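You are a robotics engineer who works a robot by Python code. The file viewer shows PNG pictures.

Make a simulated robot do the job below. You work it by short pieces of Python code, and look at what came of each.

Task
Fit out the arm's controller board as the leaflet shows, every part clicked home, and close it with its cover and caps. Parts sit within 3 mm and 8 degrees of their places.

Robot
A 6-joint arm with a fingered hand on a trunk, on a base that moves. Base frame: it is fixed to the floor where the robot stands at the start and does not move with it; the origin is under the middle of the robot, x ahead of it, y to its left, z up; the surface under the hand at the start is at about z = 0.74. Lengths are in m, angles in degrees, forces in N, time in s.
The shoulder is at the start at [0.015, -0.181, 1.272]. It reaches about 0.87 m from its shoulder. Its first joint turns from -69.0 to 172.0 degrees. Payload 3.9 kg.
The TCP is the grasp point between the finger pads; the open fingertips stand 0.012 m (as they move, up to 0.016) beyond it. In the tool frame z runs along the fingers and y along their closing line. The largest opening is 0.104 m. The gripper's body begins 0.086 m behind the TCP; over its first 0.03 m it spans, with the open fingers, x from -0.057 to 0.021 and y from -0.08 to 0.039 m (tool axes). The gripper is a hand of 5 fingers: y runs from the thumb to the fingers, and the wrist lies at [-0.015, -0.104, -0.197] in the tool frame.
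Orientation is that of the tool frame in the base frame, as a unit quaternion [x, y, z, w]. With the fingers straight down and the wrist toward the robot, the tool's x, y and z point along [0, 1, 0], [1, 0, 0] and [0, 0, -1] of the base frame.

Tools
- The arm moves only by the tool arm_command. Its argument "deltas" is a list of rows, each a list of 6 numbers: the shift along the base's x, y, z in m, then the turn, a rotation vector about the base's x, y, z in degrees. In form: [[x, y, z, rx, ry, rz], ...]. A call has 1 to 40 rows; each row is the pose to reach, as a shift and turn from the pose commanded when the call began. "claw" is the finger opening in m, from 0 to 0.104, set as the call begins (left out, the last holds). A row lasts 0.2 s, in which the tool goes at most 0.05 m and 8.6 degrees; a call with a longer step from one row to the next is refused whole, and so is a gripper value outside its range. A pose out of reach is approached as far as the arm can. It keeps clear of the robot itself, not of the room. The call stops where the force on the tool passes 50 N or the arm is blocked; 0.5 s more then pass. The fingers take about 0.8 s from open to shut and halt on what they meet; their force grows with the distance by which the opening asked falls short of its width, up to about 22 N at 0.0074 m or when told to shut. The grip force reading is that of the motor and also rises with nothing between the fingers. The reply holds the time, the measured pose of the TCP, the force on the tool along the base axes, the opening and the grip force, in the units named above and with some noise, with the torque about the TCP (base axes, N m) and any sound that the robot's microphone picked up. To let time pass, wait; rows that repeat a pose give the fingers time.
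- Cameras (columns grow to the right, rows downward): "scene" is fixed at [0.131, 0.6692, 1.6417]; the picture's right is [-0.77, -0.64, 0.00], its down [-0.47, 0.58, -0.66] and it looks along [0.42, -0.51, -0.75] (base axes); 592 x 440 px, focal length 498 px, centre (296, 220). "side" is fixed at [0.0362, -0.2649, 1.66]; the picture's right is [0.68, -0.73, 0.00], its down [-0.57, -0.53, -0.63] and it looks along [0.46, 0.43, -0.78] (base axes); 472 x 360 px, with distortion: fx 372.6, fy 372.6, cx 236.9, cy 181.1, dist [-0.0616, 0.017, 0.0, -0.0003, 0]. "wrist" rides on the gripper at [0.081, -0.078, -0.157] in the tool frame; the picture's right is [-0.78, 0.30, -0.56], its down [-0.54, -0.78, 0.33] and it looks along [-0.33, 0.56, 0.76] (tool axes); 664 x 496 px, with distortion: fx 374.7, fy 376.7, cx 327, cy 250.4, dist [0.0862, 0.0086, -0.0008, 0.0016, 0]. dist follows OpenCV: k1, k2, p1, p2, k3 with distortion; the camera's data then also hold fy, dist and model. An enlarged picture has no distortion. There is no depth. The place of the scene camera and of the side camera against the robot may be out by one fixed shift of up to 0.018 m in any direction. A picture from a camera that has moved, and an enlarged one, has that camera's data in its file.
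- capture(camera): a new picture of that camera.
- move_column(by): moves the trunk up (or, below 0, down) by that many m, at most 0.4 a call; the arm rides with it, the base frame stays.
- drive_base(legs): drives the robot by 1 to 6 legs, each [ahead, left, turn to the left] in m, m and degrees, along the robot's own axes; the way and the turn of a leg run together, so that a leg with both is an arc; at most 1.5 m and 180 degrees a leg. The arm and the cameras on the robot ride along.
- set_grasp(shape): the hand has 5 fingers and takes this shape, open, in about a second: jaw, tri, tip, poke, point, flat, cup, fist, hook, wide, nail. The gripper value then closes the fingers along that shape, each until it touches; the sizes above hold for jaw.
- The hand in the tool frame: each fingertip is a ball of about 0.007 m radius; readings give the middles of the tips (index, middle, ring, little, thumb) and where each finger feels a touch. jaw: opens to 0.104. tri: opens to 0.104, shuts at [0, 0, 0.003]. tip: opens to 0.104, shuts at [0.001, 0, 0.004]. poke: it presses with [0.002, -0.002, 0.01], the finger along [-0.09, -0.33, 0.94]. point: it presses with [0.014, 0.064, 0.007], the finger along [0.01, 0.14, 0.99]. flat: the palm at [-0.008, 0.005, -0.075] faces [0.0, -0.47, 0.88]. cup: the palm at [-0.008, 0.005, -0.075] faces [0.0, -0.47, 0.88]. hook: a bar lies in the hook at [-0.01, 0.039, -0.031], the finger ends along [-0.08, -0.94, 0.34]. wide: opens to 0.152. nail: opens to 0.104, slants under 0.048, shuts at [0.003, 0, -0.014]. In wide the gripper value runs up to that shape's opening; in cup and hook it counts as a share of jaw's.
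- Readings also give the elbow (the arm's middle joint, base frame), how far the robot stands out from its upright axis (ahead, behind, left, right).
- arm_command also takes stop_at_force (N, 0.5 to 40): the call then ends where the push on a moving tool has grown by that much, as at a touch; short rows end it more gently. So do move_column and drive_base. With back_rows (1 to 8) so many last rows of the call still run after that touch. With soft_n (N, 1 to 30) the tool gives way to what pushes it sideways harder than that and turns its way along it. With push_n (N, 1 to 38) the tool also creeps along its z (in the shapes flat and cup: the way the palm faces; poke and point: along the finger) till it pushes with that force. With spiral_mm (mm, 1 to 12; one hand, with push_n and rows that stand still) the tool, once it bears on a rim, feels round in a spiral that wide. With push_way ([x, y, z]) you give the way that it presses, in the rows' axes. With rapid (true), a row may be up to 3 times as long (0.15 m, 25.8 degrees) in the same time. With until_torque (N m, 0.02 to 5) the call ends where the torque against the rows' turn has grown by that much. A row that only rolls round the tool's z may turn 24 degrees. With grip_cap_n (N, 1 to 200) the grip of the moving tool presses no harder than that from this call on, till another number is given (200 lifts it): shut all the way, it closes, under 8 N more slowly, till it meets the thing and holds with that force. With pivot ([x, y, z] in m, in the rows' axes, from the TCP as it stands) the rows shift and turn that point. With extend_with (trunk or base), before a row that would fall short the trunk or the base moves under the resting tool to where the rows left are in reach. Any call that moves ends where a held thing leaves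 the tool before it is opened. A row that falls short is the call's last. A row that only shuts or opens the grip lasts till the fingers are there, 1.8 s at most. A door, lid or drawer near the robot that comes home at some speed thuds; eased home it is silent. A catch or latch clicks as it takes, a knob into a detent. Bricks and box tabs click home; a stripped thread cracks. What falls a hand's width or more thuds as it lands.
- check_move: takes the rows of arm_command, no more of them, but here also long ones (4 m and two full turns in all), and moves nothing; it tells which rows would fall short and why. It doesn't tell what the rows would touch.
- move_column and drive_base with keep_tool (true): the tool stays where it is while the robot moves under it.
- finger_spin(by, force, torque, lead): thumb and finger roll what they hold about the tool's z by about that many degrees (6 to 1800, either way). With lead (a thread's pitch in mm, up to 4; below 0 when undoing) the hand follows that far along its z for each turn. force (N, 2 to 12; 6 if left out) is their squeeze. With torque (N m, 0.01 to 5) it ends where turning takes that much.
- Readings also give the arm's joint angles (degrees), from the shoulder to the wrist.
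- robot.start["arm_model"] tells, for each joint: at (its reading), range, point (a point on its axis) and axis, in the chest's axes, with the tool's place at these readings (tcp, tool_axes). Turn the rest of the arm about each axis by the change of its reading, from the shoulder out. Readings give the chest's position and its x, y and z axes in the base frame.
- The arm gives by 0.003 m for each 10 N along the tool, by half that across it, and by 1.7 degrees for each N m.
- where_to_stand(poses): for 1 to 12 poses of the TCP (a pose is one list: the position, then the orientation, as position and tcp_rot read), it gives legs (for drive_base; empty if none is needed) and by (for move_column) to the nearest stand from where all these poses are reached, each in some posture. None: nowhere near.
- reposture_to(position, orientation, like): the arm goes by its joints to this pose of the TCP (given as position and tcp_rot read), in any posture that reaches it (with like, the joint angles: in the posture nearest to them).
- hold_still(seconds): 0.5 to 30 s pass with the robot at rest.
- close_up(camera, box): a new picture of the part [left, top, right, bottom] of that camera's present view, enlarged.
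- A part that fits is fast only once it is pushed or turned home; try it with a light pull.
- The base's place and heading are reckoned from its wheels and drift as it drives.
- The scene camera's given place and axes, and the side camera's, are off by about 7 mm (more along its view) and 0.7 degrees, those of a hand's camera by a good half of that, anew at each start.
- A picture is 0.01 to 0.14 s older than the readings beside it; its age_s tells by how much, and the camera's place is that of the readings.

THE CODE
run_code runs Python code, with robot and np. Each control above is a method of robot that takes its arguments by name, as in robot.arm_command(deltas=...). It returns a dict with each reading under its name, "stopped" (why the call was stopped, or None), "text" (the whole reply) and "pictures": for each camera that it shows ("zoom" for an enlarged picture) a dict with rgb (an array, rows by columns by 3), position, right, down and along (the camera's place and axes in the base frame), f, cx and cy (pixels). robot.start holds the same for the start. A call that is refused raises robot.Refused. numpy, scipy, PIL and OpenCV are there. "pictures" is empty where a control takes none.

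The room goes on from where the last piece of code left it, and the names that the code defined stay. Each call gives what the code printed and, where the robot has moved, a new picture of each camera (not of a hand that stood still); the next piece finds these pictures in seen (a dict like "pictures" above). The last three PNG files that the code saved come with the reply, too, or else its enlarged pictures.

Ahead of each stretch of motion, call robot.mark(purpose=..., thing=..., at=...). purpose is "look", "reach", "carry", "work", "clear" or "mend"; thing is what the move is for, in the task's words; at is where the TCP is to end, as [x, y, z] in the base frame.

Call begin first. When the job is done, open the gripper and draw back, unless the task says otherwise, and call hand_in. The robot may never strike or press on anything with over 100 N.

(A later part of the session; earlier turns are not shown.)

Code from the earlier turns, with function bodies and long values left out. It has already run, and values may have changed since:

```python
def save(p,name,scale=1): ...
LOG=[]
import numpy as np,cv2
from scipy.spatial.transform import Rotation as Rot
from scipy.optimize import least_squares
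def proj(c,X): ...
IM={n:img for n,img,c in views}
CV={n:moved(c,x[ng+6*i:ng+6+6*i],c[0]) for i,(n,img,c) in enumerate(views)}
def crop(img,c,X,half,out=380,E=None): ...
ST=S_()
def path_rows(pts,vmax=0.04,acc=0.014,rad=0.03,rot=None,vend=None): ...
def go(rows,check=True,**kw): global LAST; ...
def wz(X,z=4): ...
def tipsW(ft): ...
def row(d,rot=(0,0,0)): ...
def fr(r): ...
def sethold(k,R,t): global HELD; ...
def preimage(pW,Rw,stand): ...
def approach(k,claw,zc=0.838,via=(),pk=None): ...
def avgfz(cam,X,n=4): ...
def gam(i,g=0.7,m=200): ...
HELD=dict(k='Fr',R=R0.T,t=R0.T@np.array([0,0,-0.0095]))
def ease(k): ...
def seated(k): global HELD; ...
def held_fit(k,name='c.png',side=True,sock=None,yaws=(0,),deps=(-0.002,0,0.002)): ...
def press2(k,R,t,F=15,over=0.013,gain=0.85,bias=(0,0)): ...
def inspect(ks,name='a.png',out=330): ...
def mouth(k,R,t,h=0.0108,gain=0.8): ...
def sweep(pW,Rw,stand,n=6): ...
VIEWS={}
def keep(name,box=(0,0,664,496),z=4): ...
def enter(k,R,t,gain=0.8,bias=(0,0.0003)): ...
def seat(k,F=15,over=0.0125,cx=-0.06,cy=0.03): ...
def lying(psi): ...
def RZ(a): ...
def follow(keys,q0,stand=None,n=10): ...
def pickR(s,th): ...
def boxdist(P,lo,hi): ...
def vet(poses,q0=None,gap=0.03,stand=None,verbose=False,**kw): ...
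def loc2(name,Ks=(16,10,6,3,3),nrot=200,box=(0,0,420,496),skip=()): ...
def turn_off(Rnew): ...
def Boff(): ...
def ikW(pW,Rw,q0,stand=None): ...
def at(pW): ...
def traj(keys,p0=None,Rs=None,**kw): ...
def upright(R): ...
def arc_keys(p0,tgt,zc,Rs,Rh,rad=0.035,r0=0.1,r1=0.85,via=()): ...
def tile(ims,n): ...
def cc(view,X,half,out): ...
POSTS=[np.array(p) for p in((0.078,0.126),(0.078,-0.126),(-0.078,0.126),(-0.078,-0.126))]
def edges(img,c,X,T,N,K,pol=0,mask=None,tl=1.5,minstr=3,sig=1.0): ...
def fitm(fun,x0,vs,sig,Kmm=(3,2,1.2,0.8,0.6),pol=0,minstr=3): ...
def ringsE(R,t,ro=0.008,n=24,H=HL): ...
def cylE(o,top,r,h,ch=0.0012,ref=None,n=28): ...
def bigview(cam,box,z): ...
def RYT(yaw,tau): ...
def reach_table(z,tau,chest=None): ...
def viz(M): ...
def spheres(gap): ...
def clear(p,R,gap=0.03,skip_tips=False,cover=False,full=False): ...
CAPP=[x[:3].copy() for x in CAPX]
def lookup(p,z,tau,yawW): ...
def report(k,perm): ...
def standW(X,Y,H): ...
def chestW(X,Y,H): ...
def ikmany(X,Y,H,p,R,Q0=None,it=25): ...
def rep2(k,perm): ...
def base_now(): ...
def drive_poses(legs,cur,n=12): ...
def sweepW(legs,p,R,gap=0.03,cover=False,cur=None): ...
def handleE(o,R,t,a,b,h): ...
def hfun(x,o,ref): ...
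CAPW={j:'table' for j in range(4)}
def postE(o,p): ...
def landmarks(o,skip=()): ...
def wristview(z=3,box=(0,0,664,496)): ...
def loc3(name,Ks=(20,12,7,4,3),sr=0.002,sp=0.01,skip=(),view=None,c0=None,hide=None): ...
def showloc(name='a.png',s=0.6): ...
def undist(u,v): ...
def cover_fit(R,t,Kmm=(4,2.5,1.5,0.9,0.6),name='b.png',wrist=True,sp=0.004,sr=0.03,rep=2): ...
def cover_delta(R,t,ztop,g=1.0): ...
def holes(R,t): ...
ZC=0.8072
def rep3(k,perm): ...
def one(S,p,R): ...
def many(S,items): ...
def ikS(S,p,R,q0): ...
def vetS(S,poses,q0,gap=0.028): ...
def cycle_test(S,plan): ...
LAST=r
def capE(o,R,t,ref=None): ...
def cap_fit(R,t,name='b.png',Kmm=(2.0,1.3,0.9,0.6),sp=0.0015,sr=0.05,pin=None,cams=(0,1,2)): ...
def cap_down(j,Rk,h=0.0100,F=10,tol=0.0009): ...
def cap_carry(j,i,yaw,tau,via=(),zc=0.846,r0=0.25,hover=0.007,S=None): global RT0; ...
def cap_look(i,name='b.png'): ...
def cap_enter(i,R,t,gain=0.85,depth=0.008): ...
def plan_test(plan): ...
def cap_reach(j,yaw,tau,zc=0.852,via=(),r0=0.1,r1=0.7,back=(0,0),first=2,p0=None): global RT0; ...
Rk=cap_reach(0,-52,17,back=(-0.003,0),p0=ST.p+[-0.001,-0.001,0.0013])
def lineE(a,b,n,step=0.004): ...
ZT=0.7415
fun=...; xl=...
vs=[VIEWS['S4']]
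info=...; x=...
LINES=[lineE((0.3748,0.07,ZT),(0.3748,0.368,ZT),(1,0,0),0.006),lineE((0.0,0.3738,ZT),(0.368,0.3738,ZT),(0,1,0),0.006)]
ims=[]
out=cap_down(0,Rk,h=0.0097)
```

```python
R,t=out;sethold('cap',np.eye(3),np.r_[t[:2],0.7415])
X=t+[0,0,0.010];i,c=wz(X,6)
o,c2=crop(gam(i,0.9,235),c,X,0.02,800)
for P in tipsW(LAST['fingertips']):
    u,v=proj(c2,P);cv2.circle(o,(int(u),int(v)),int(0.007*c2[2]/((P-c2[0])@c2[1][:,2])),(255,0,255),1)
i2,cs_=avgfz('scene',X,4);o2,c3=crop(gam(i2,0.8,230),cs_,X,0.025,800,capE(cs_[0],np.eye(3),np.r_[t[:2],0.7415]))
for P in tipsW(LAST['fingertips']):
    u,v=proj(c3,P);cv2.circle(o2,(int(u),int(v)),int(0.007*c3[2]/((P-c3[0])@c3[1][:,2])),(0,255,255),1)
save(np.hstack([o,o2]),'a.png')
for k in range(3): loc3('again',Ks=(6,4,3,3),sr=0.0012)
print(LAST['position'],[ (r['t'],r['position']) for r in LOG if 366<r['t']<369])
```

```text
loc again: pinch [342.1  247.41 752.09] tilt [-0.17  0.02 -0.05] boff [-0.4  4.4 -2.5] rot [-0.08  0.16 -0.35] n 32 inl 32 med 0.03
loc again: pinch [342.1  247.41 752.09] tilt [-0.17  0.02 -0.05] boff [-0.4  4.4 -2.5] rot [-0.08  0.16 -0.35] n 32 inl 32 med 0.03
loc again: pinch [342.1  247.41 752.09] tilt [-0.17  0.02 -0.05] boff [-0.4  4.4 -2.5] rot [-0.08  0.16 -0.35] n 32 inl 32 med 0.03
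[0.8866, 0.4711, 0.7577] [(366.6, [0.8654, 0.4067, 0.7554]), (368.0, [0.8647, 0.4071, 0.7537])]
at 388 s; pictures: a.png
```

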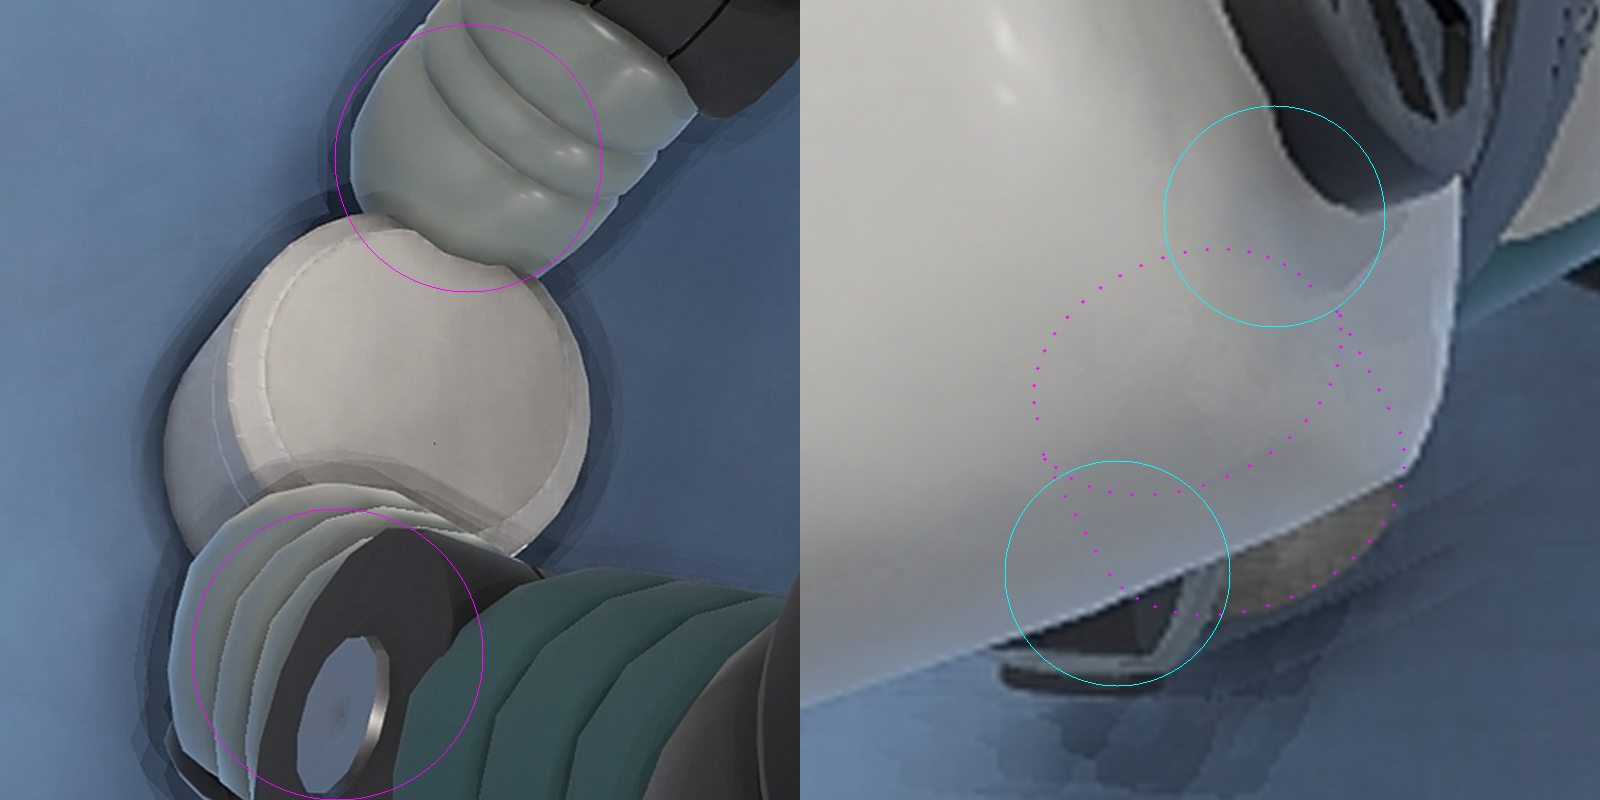

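```python
robot.mark(purpose='mend',thing='cap',at=at(ST.p-[0,0,0.002]))
r=go([row([0,0,0]),row([0,0,-0.001]),row([0,0,-0.0021]),row([0,0,-0.0021]),row([0,0,-0.0021])],claw=0.025,stop_at_force=3)
r=go([row([0,0,0])]*2,claw=0.0,grip_cap_n=10)
loc3('regripped',Ks=(8,5,3,3),sr=0.0012)
R,t=cap_fit(np.eye(3),np.r_[t[:2],0.7415],sr=0.005,cams=(0,1));sethold('cap',np.eye(3),np.r_[t[:2],0.7415]);print(HELD['t'],LAST['position'],LAST['fingertips'])
```

```text
t 389.6 F [-0.22, 0.19, 0.1] gap 0.0259 grip 0.0 q [18.0, 0.5, 0.0, 73.7, -4.1, -50.4, 33.9]
t 391.2 F [0.12, 0.06, 0.06] gap 0.0168 grip 9.4 q [17.9, 0.6, 0.0, 73.8, -4.1, -50.5, 33.8] touch [(0, [0.0003, 0.0098, 0.0044]), (4, [0.0003, -0.0098, 0.0028])]
loc regripped: pinch [341.99 247.39 750.31] tilt [-0.12  0.21 -0.17] boff [-1.   4.7 -2.6] rot [-0.09  0.16 -0.31] n 31 inl 31 med 0.46
cap [341.57 248.3  741.64] axis [ 0. -0.] moved [-1.28  0.39  0.14] [(37, 29), (10, 9)]
[-0.0023 -0.001   0.0085] [0.886, 0.4715, 0.7555] [[0.0015, 0.0144, 0.0038], [-0.0088, -0.0032, -0.0548], [-0.0244, -0.0068, -0.0623], [-0.0359, -0.008, -0.0678], [0.0008, -0.0151, 0.0012]]
at 391 s; pictures: scene, wrist, side, b.png
```

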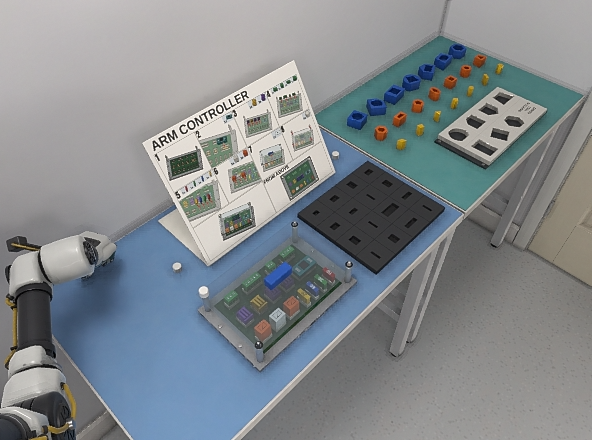

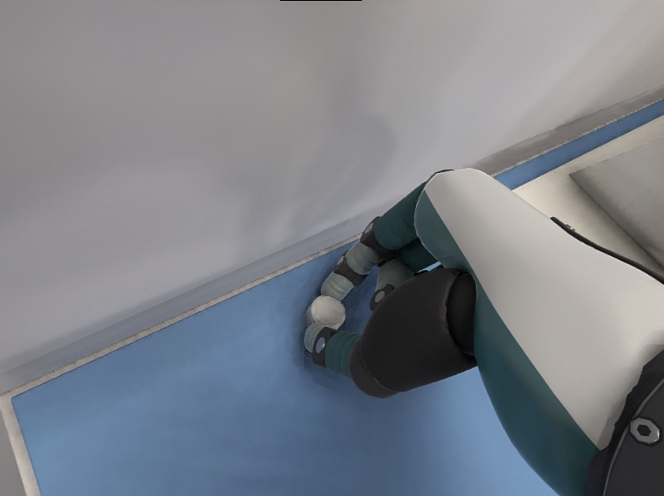

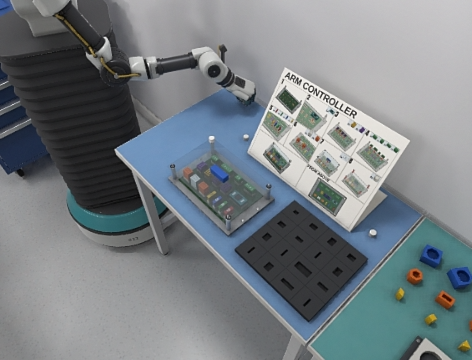

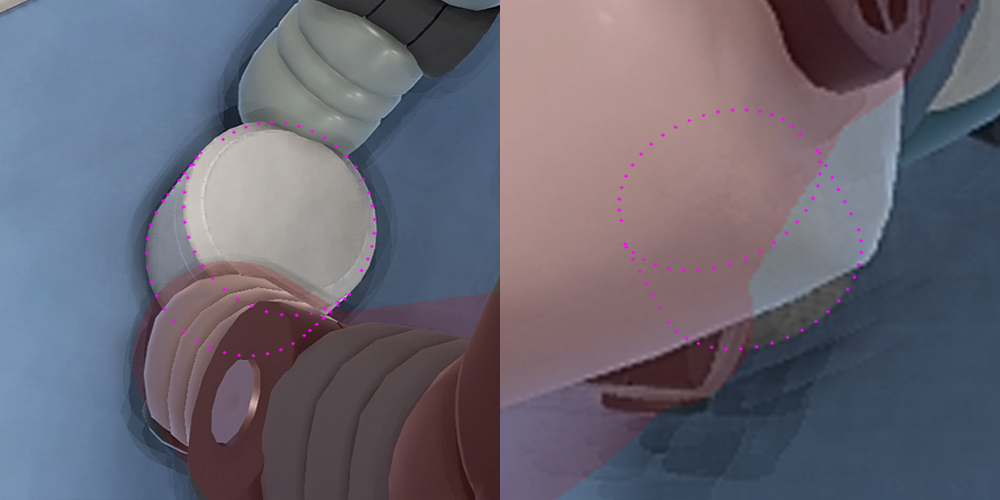

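```python
HELD['t']=HELD['t']+np.array([-0.0007,0.0007,0.0014])
ST.off=ST.off+[0,0,0.0017];ST.p=ST.p+[0,0,0.0017]
out=cap_carry(0,3,-100,17,zc=0.852,r0=0.2,hover=0.008)
```

```text
n 29 m 12 dq 5 q [-9, 62, 64, 37, -37, 77] cl (21, 'wall', 2)
t 398.4 F [0.14, -0.34, -0.13] gap 0.0165 grip 10.4 q [-11.1, 62.8, 0.0, 66.0, 35.5, -36.3, 79.5] touch [(0, [0.0008, 0.0083, 0.0037]), (4, [0.001, -0.0082, 0.0036])]
loc cap over: pinch [ -78.12 -125.53  835.23] tilt [-0.22 -0.09  0.04] boff [-2.1  5.7  1.6] rot [ 0.11  0.06 -0.46] n 940 inl 829 med 0.22
cap [ -77.38 -124.25  826.95] axis [-0.4 -0.3] moved [0.67 0.97 2.07] [(36, 28), (0, 0), (2, 1)]
to pin [ 0.62  1.75 10.75]
at 398 s; pictures: scene, wrist, side, a.png, b.png
```

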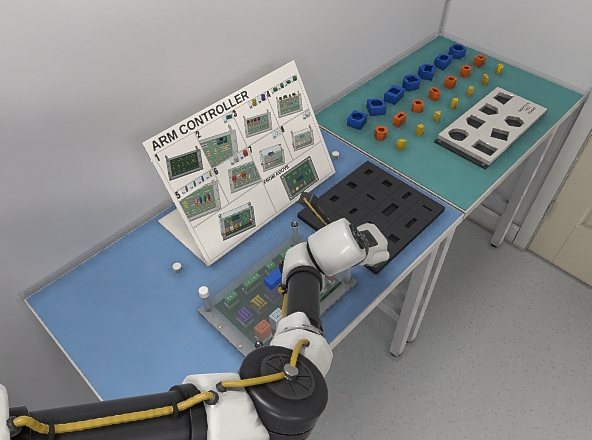

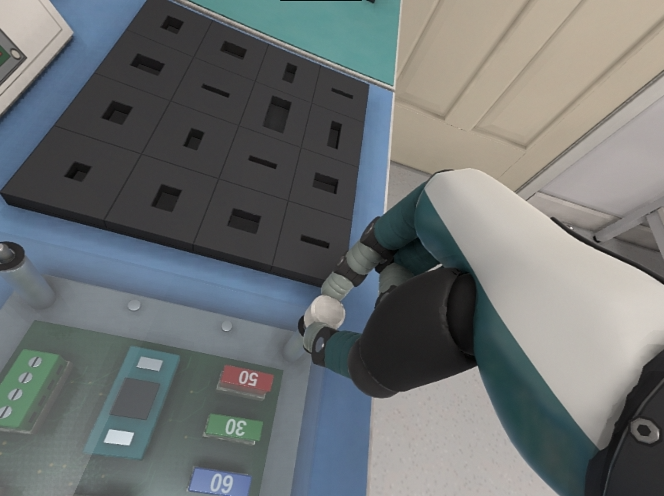

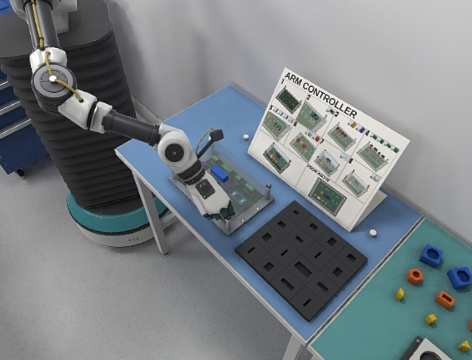

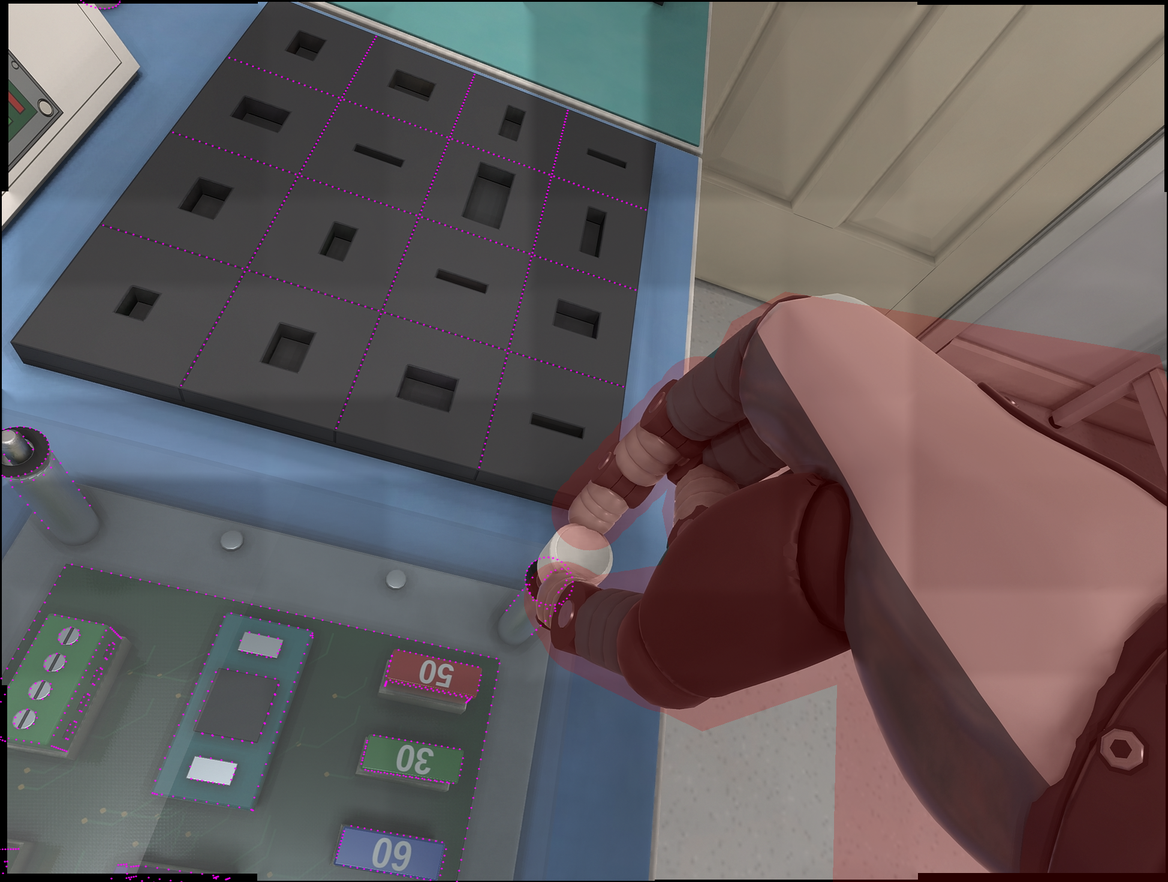

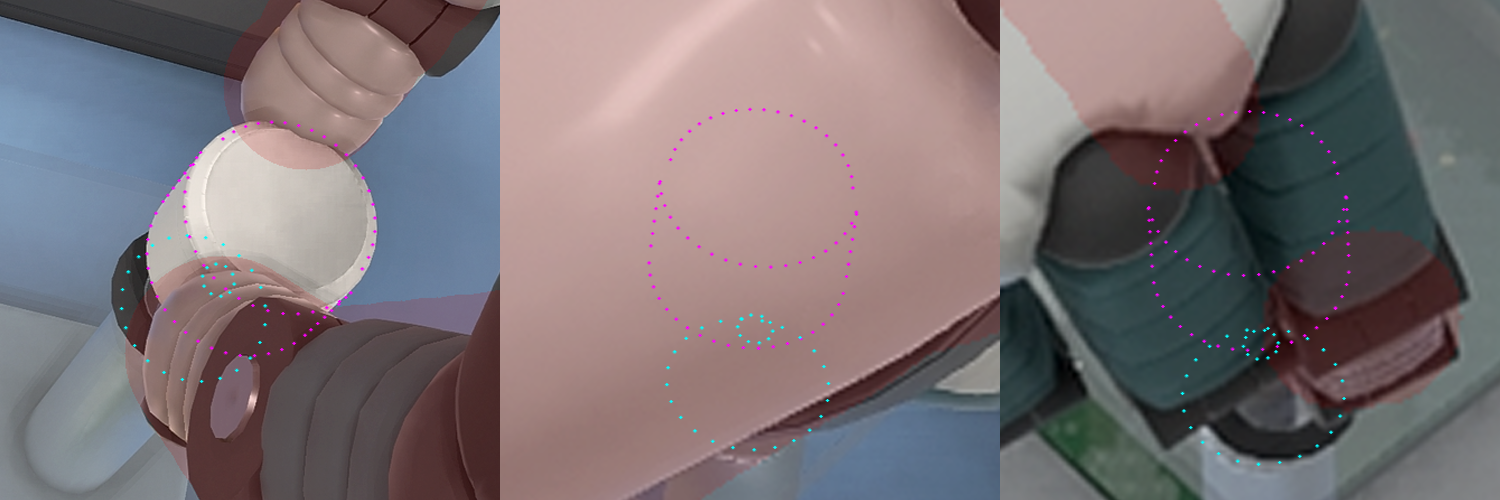

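```python
def along_fix(R,t,t_prior):
    u=ST.c[0]-t;u/=np.linalg.norm(u);return t-u*((t-t_prior)@u)
R,t=out;t=along_fix(R,t,np.array([-0.0781,-0.1253,0.8246]));sethold('cap',R,t);print((t*1000).round(2),HELD['t'])
def cap_look(i,name='b.png',mono=False):
    loc3('cap',Ks=(8,5,3,3));tp=ST.p+ST.R@HELD['t']
    R,t=cap_fit(ST.R@HELD['R'],tp,pin=POSTS[i],name=name,cams=(0,) if mono else (0,1,2))
    if mono: t=along_fix(R,t,tp)
    sethold('cap',R,t);print('to seat',((t-np.r_[POSTS[i],ZC])*1000).round(2));return R,t
def cap_enter(i,R,t,gain=0.85,depth=0.008,mono=False):
    d=(POSTS[i]-t[:2])*gain;h=t[2]-0.8162
    robot.mark(purpose='work',thing='cap',at=at(ST.p-[0,0,t[2]-ZC]))
    zs=np.r_[h*0.3,h-0.002,np.arange(h-0.0005,h+depth,0.0017),h+depth,h+depth]
    r=go([row([d[0],d[1],-z]) for z in zs],stop_at_force=4)
    return cap_look(i,mono=mono)
R,t=cap_enter(3,R,t,mono=True)
```

```text
[ -77.97 -125.25  824.55] [-0.003  -0.0003  0.0102]
t 400.5 F [-0.29, -0.17, 0.21] gap 0.0165 grip 10.2 q [-6.8, 59.3, 0.0, 62.2, 34.3, -36.0, 75.1] touch [(0, [0.0005, 0.009, 0.0039]), (4, [0.0009, -0.009, 0.0034])]
loc cap: pinch [ -77.69 -126.72  820.11] tilt [-0.21 -0.09  0.1 ] boff [-1.5  4.2  1.1] rot [ 0.16  0.07 -0.31] n 897 inl 798 med 0.18
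cap [ -77.27 -125.19  812.26] axis [ 1.1 -0.4] moved [0.45 1.23 2.84] [(33, 24)]
to seat [ 0.05 -0.33  2.28]
at 401 s; pictures: scene, wrist, side, b.png
```

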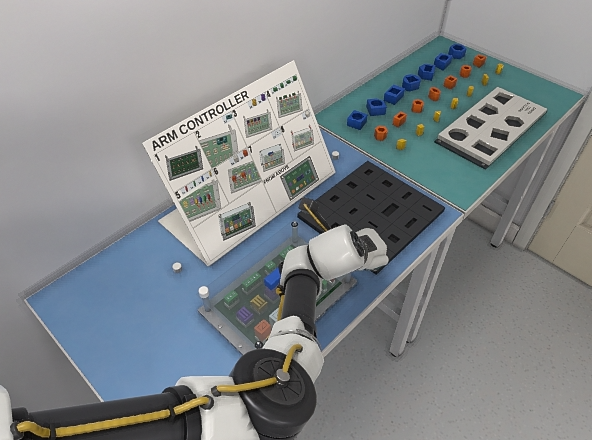

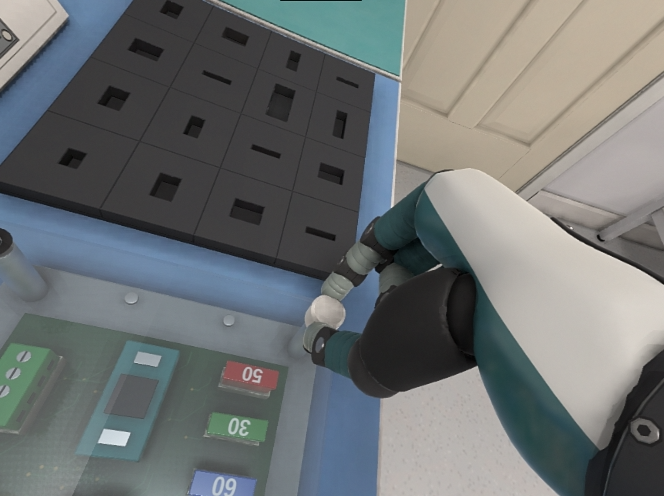

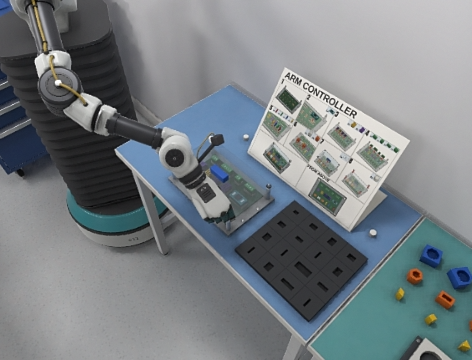

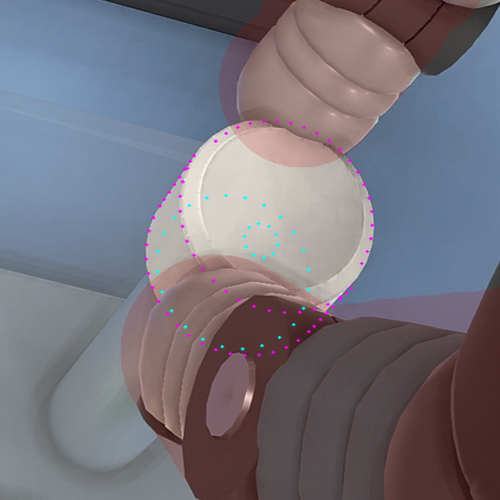

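```python
def cap_press(j,i,t,over=0.0075,F=15,cx=0,cy=0):
    h=t[2]-ZC;zs=np.r_[0.0008,np.linspace(0.002,h+over,6),h+over]
    r=go([row([cx*z,cy*z,-z]) for z in zs],stop_at_force=18,grip_cap_n=F)
    if 'snap' not in str(r.get('heard','')): print('NO SNAP');return False
    u=max(r['force'][2],4)*0.00058+0.0027
    r=go([row([-cx*u*s,-cy*u*s,u*s]) for s in(0.35,0.68,0.92,1,1,1)])
    loc3('pulled',Ks=(8,5,3,3))
    CAPW[j]='post';CAPP[j]=np.r_[POSTS[i],ZC+0.0007+0.0141];return True
ok=cap_press(0,3,t);print(ok)
R,t=cap_fit(np.eye(3),np.r_[POSTS[3],ZC+0.0007],pin=POSTS[3],cams=(0,))
```

```text
t 402.3 F [-1.4, 2.1, 9.9] gap 0.0159 grip 15.1 q [-5.0, 57.9, 0.0, 60.3, 33.7, -35.3, 73.4] HEARD snap touch [(0, [-0.0002, 0.0089, 0.0036]), (4, [0.0003, -0.0092, 0.0017])]
t 403.7 F [0.21, 0.96, 1.25] gap 0.0152 grip 15.4 q [-6.1, 58.7, 0.0, 61.6, 33.9, -35.9, 74.6] touch [(0, [0.0001, 0.0093, 0.0043]), (4, [0.0006, -0.0088, 0.003])]
loc pulled: pinch [ -77.05 -128.9   817.12] tilt [-0.24 -0.05  0.04] boff [-2.3  3.7  1.1] rot [ 0.06  0.2  -0.28] n 419 inl 378 med 0.14
True
cap [ -77.22 -127.63  810.89] axis [0.4 0.5] moved [ 0.83 -1.57  2.99] [(42, 28)]
at 404 s; pictures: scene, wrist, side, b.png
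```

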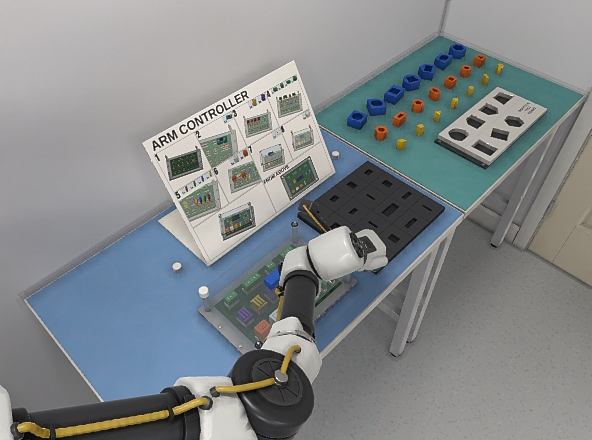

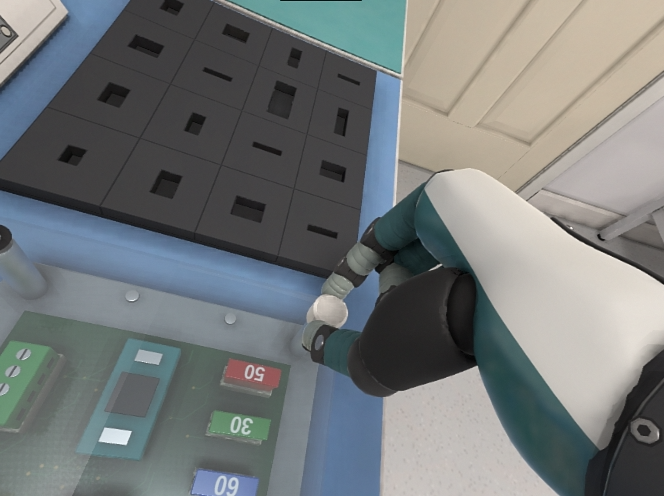

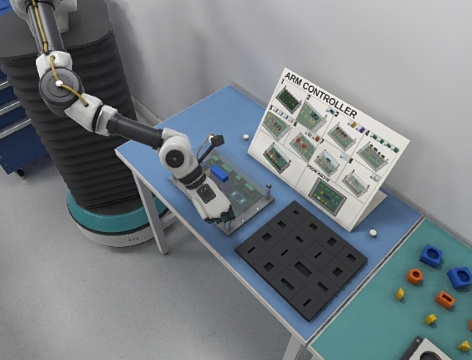

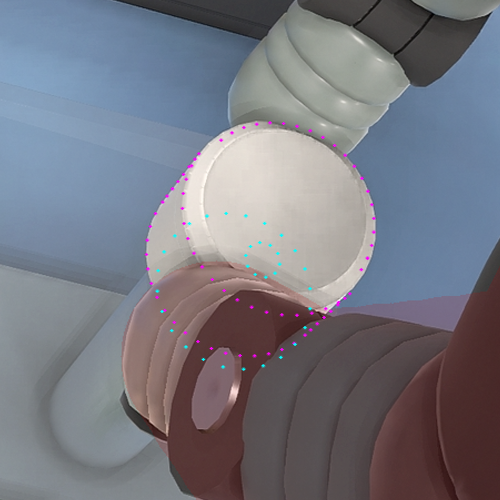

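```python
ST.off=ST.off+[0.0006,0.001,0]
loc3('again',Ks=(10,6,4,3),skip=(('cap',0),))
Rk=RYT(20,-21);Ph=np.r_[CAPP[2][:2],0.7515]+[0,0.002,0.028]
rows,poses=traj(arc_keys(ST.p,Ph,0.855,ST.R,Rk,rad=0.04,r0=0.1,r1=0.75,via=[(0.13,0.10)]),vmax=0.036,acc=0.010)
print(vetS(base_now(),poses,LAST['joint angles'])[1],[clear(p,R,0.029,True,cover=True)[0] for p,R in poses])
print(clear(np.r_[CAPP[2][:2],0.7515],Rk,0.029,True,cover=True,full=True))
if min(clear(p,R,0.029,True,cover=True)[0][0] for p,R in poses[2:])>=12:
    Rk=cap_reach(2,20,-21,zc=0.855,via=[(0.13,0.10)],r1=0.75,back=(0,0.002))
```

```text
loc again: pinch [ -77.11 -126.27  816.96] tilt [-0.21 -0.11  0.04] boff [-2.5  6.2  1. ] rot [ 0.09  0.15 -0.27] n 871 inl 778 med 0.14
n 24 m 6 dq 15 q [11, 31, 83, 50, -56, -61] cl (21, 'leaflet', 13) [(23, 'parts', 5), (37, 'parts', 5), (52, 'parts', 5), (53, 'parts', 5), (52, 'parts', 5), (52, 'parts', 5), (51, 'parts', 5), (50, 'parts', 5), (50, 'parts', 5), (50, 'parts', 5), (50, 'parts', 5), (50, 'parts', 5), (50, 'parts', 5), (50, 'parts', 5), (51, 'parts', 5), (53, 'parts', 5), (57, 'parts', 5), (67, 'parts', 5), (64, 'leaflet', 0), (44, 'stand', 13), (28, 'leaflet', 13), (22, 'leaflet', 13), (21, 'leaflet', 13), (21, 'leaflet', 13)]
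[(21, 'leaflet', 13), (28, 'stand', 13), (39, 'table', 10), (54, 'cover', 8), (58, 'posts', 8), (87, 'parts', 8), (137, 'wall', 23), (285, 'tray', 13)]
n 24 m 6 dq 15 q [11, 31, 83, 50, -56, -61] cl (21, 'leaflet', 13)
t 410.9 F [0.15, 0.04, -0.15] gap 0.0306 grip 0.1 q [10.8, 31.4, 0.0, 83.6, 49.4, -56.5, -60.9]
loc over cap: pinch [209.38 107.59 778.35] tilt [0.1  0.39 0.14] boff [ 0.8  5.2 -0.5] rot [-0.07  0.18 -0.35] n 75 inl 73 med 0.45
err [-0.2  1.6 26.8]
at 411 s; pictures: scene, wrist, side, a.png
```

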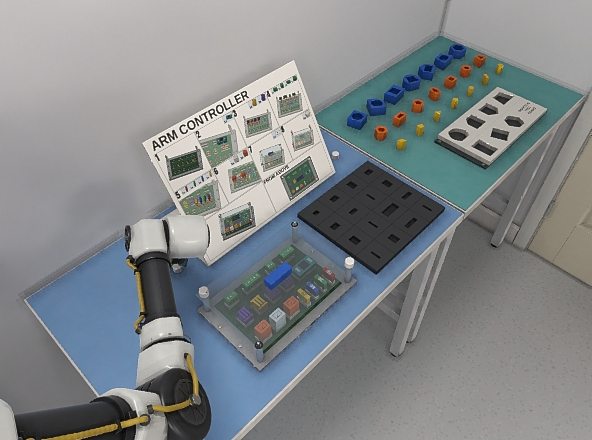

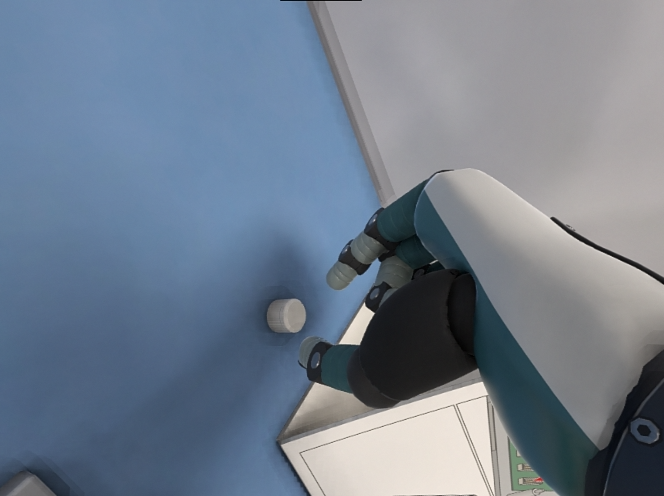

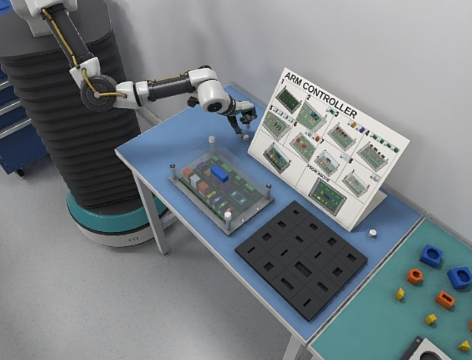

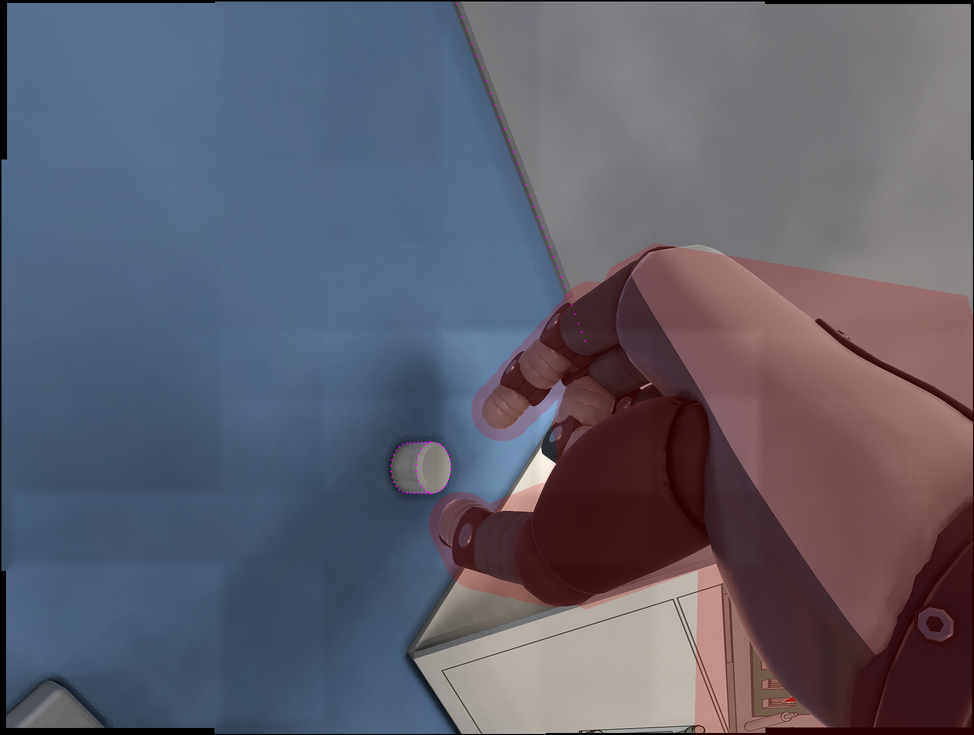

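```python
def cap_check(js,name='c.png'):
    ims=[]
    for j,i in js:
        X=np.r_[POSTS[i],ZC+0.0148];vs=[avgfz(cam,X-[0,0,0.007],4) for cam in('scene','side')]
        def ps(x): return Rot.from_rotvec([x[3],x[4],0]).as_matrix(),np.r_[POSTS[i],ZC+0.0007]+x[:3]
        x,info=fitm(lambda x,o,ref:capE(o,*ps(x),ref=ps(ref)),np.zeros(5),vs,[0.002]*3+[0.05]*2,Kmm=(2,1.3,0.9,0.6),minstr=2)
        print('cap on post',i,'from seat',((x[:3]+[0,0,0.0007])*1000).round(2),'tilt',np.degrees(x[3:]).round(1),info)
        ims+=[crop(*v,X-[0,0,0.01],0.02,330,capE(v[1][0],*ps(x))[::2])[0] for v in vs]
    save(tile(ims,4),name)
cap_check([(1,0),(0,3)])
def tipcheck(name='b.png'):
    ims=[]
    for cam in('scene','side'):
        X=ST.p;i,c=avgfz(cam,X,4);o,c2=crop(gam(i,0.7,230),c,X-[0,0,0.006],0.035,640)
        for P in tipsW(LAST['fingertips']):
            u,v=proj(c2,P);cv2.circle(o,(int(u),int(v)),int(0.007*c2[2]/((P-c2[0])@c2[1][:,2])),(255,0,255),1)
        ims.append(o)
    save(np.hstack(ims),name)
tipcheck()
vsl=[VIEWS['S4'],(IM['scene'],CV['scene']),(IM['side'],CV['side'])]
for v in vsl:
    x,info=fitm(lambda x,o,ref:lineE((0.18,x[0],0.744),(0.35,x[0],0.744),(0,1,0)),[0.0537],[v],[0.005],Kmm=(2,1.2,0.8));print(x*1000,info)
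```

```text
cap on post 0 from seat [-0.01 -0.15  0.88] tilt [-0.2 -0.3] [(58, 51), (58, 57)]
cap on post 3 from seat [ 0.28 -0.03  0.82] tilt [-0.4 -0.1] [(61, 58), (63, 60)]
[54.7768] [(41, 41)]
[54.7175] [(42, 42)]
[53.478] [(6, 4)]
at 411 s; pictures: c.png, b.png
```

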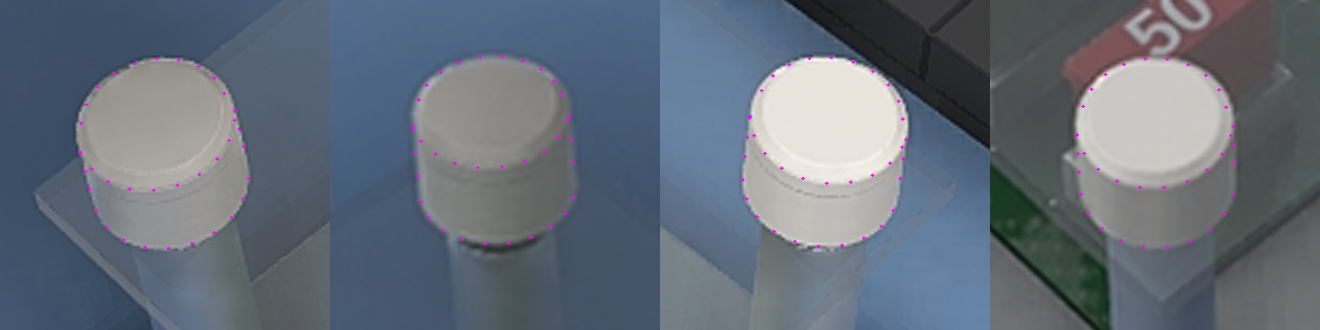

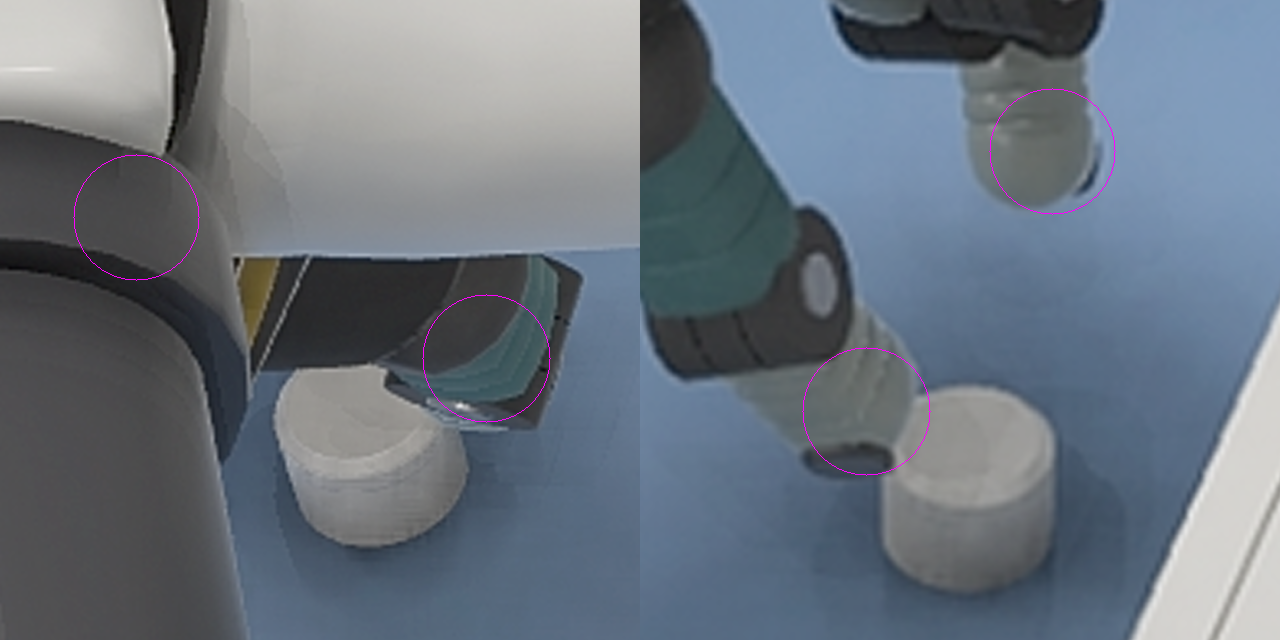

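```python
i,c=avgfz('side',ST.p,4);c2=crop(i,c,ST.p-[0,0,0.006],0.035,640)[1]
u=ST.c[0]-(CAPP[2]-[0,0,0.007]);u/=np.linalg.norm(u);P=tipsW(LAST['fingertips'])[0]
s=least_squares(lambda d:proj(c2,P+u*d[0])-np.array([390,146]),[0.0],x_scale=1e-3);print(u,s.x,s.fun)
LINES=LINES[:2]+[lineE((0.175,0.05475,0.744),(0.35,0.05475,0.744),(0,1,0),0.004)]
ST.off=ST.off+u*s.x[0]
loc3('over cap',Ks=(5,4,3,3),sr=0.0012);tipcheck()
save(crop(ST.img,ST.c,[0.22,0.08,0.745],0.12,900,ST.E)[0],'a.png')
```

```text
[-0.5691  0.4525  0.6866] [0.0029] [ 4.1829 -6.3303]
loc over cap: pinch [206.71 109.83 781.84] tilt [0.11 0.35 0.14] boff [-2.   7.4  3. ] rot [-0.06  0.14 -0.35] n 82 inl 65 med 0.31
at 411 s; pictures: b.png, a.png
```

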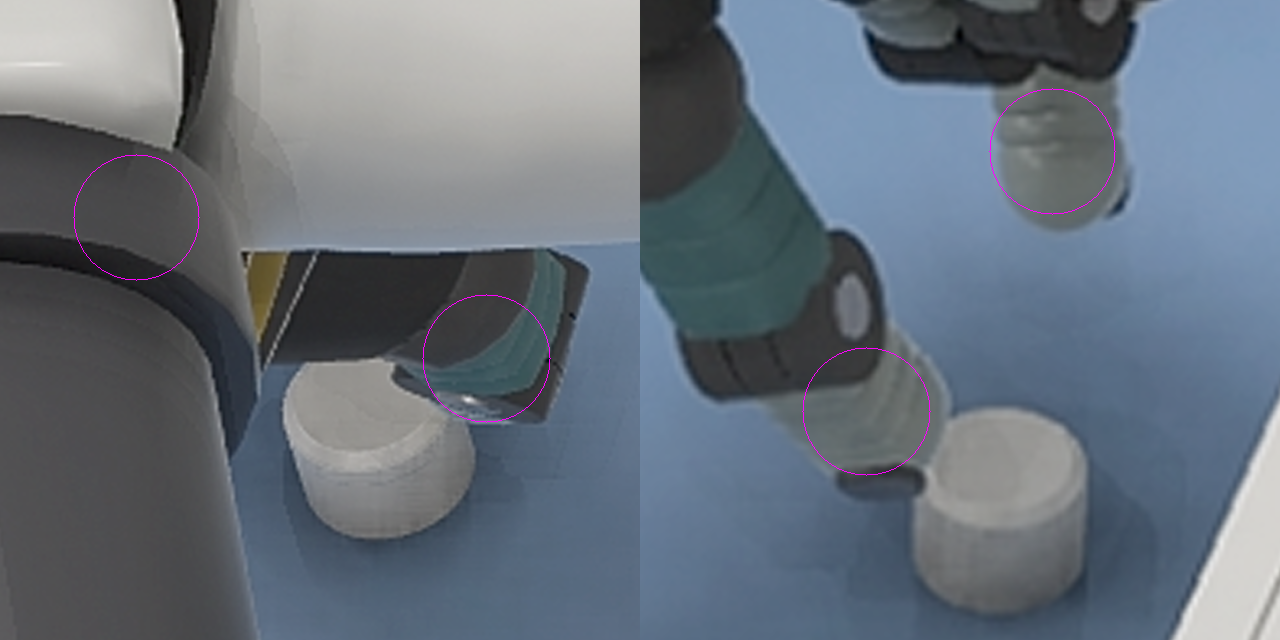

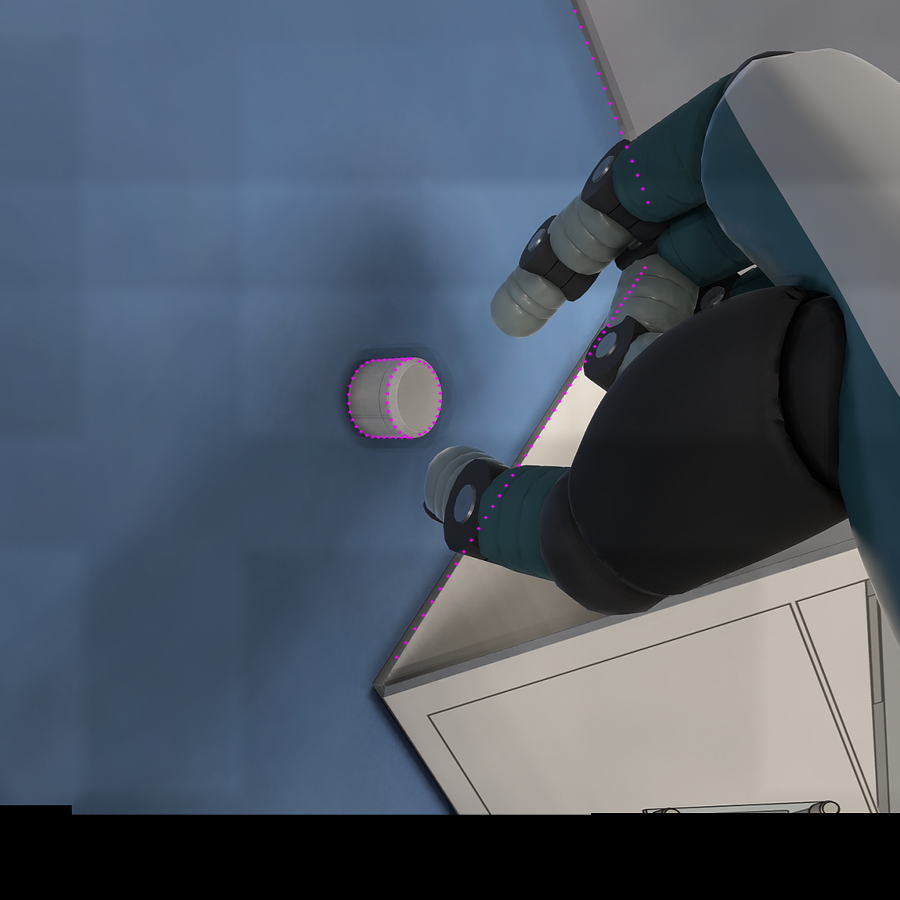

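```python
def shift_loc(d):
    ST.off=ST.off+d;ST.c=(ST.c[0]+d,)+tuple(ST.c[1:]);ST.p=ST.p+d
shift_loc(-u*0.0023);print(ST.p,Boff())
_loc3=loc3;MONO=[None]
def loc3(name,**kw):
    if MONO[0] is None: return _loc3(name,**kw)
    o=ST.off.copy();L=LINES[:];LINES.clear();_loc3(name,**kw);LINES.extend(L)
    u=ST.c[0]-MONO[0];u/=np.linalg.norm(u);shift_loc(-u*((ST.off-o)@u));print('    depth held: pinch',(ST.p*1000).round(2))
MONO[0]=CAPP[2]-[0,0,0.007]
Pk=np.r_[CAPP[2][:2],0.7513];d=Pk-ST.p;rot=np.degrees(Rot.from_matrix(Rk@ST.R.T).as_rotvec())
rows=path_rows([[d[0],d[1],d[2]*0.4],d],vmax=0.009,acc=0.004,rot=rot)
r=go(rows+rows[-1:]*2)
loc3('at cap',Ks=(12,7,4,3),sr=0.0012);e=ST.p-Pk;print('err',(e*1000).round(1),'tool',(ST.R.T@e*1000).round(1));tipcheck()
```

```text
[0.208  0.1088 0.7803] [-0.0007  0.0064  0.0014]
t 412.6 F [-0.41, 0.03, -0.19] gap 0.0306 grip 0.1 q [12.3, 29.4, 0.0, 77.4, 50.1, -53.2, -65.9]
loc at cap: pinch [210.22 104.72 751.34] tilt [-0.12 -0.02  0.09] boff [-0.6  6.  -0.1] rot [-0.08  0.16 -0.35] n 46 inl 40 med 0.19
    depth held: pinch [209.46 105.3  752.08]
err [-0.2 -0.7  0.8] tool [-0.8 -0.4 -0.5]
at 413 s; pictures: scene, wrist, side, b.png
```

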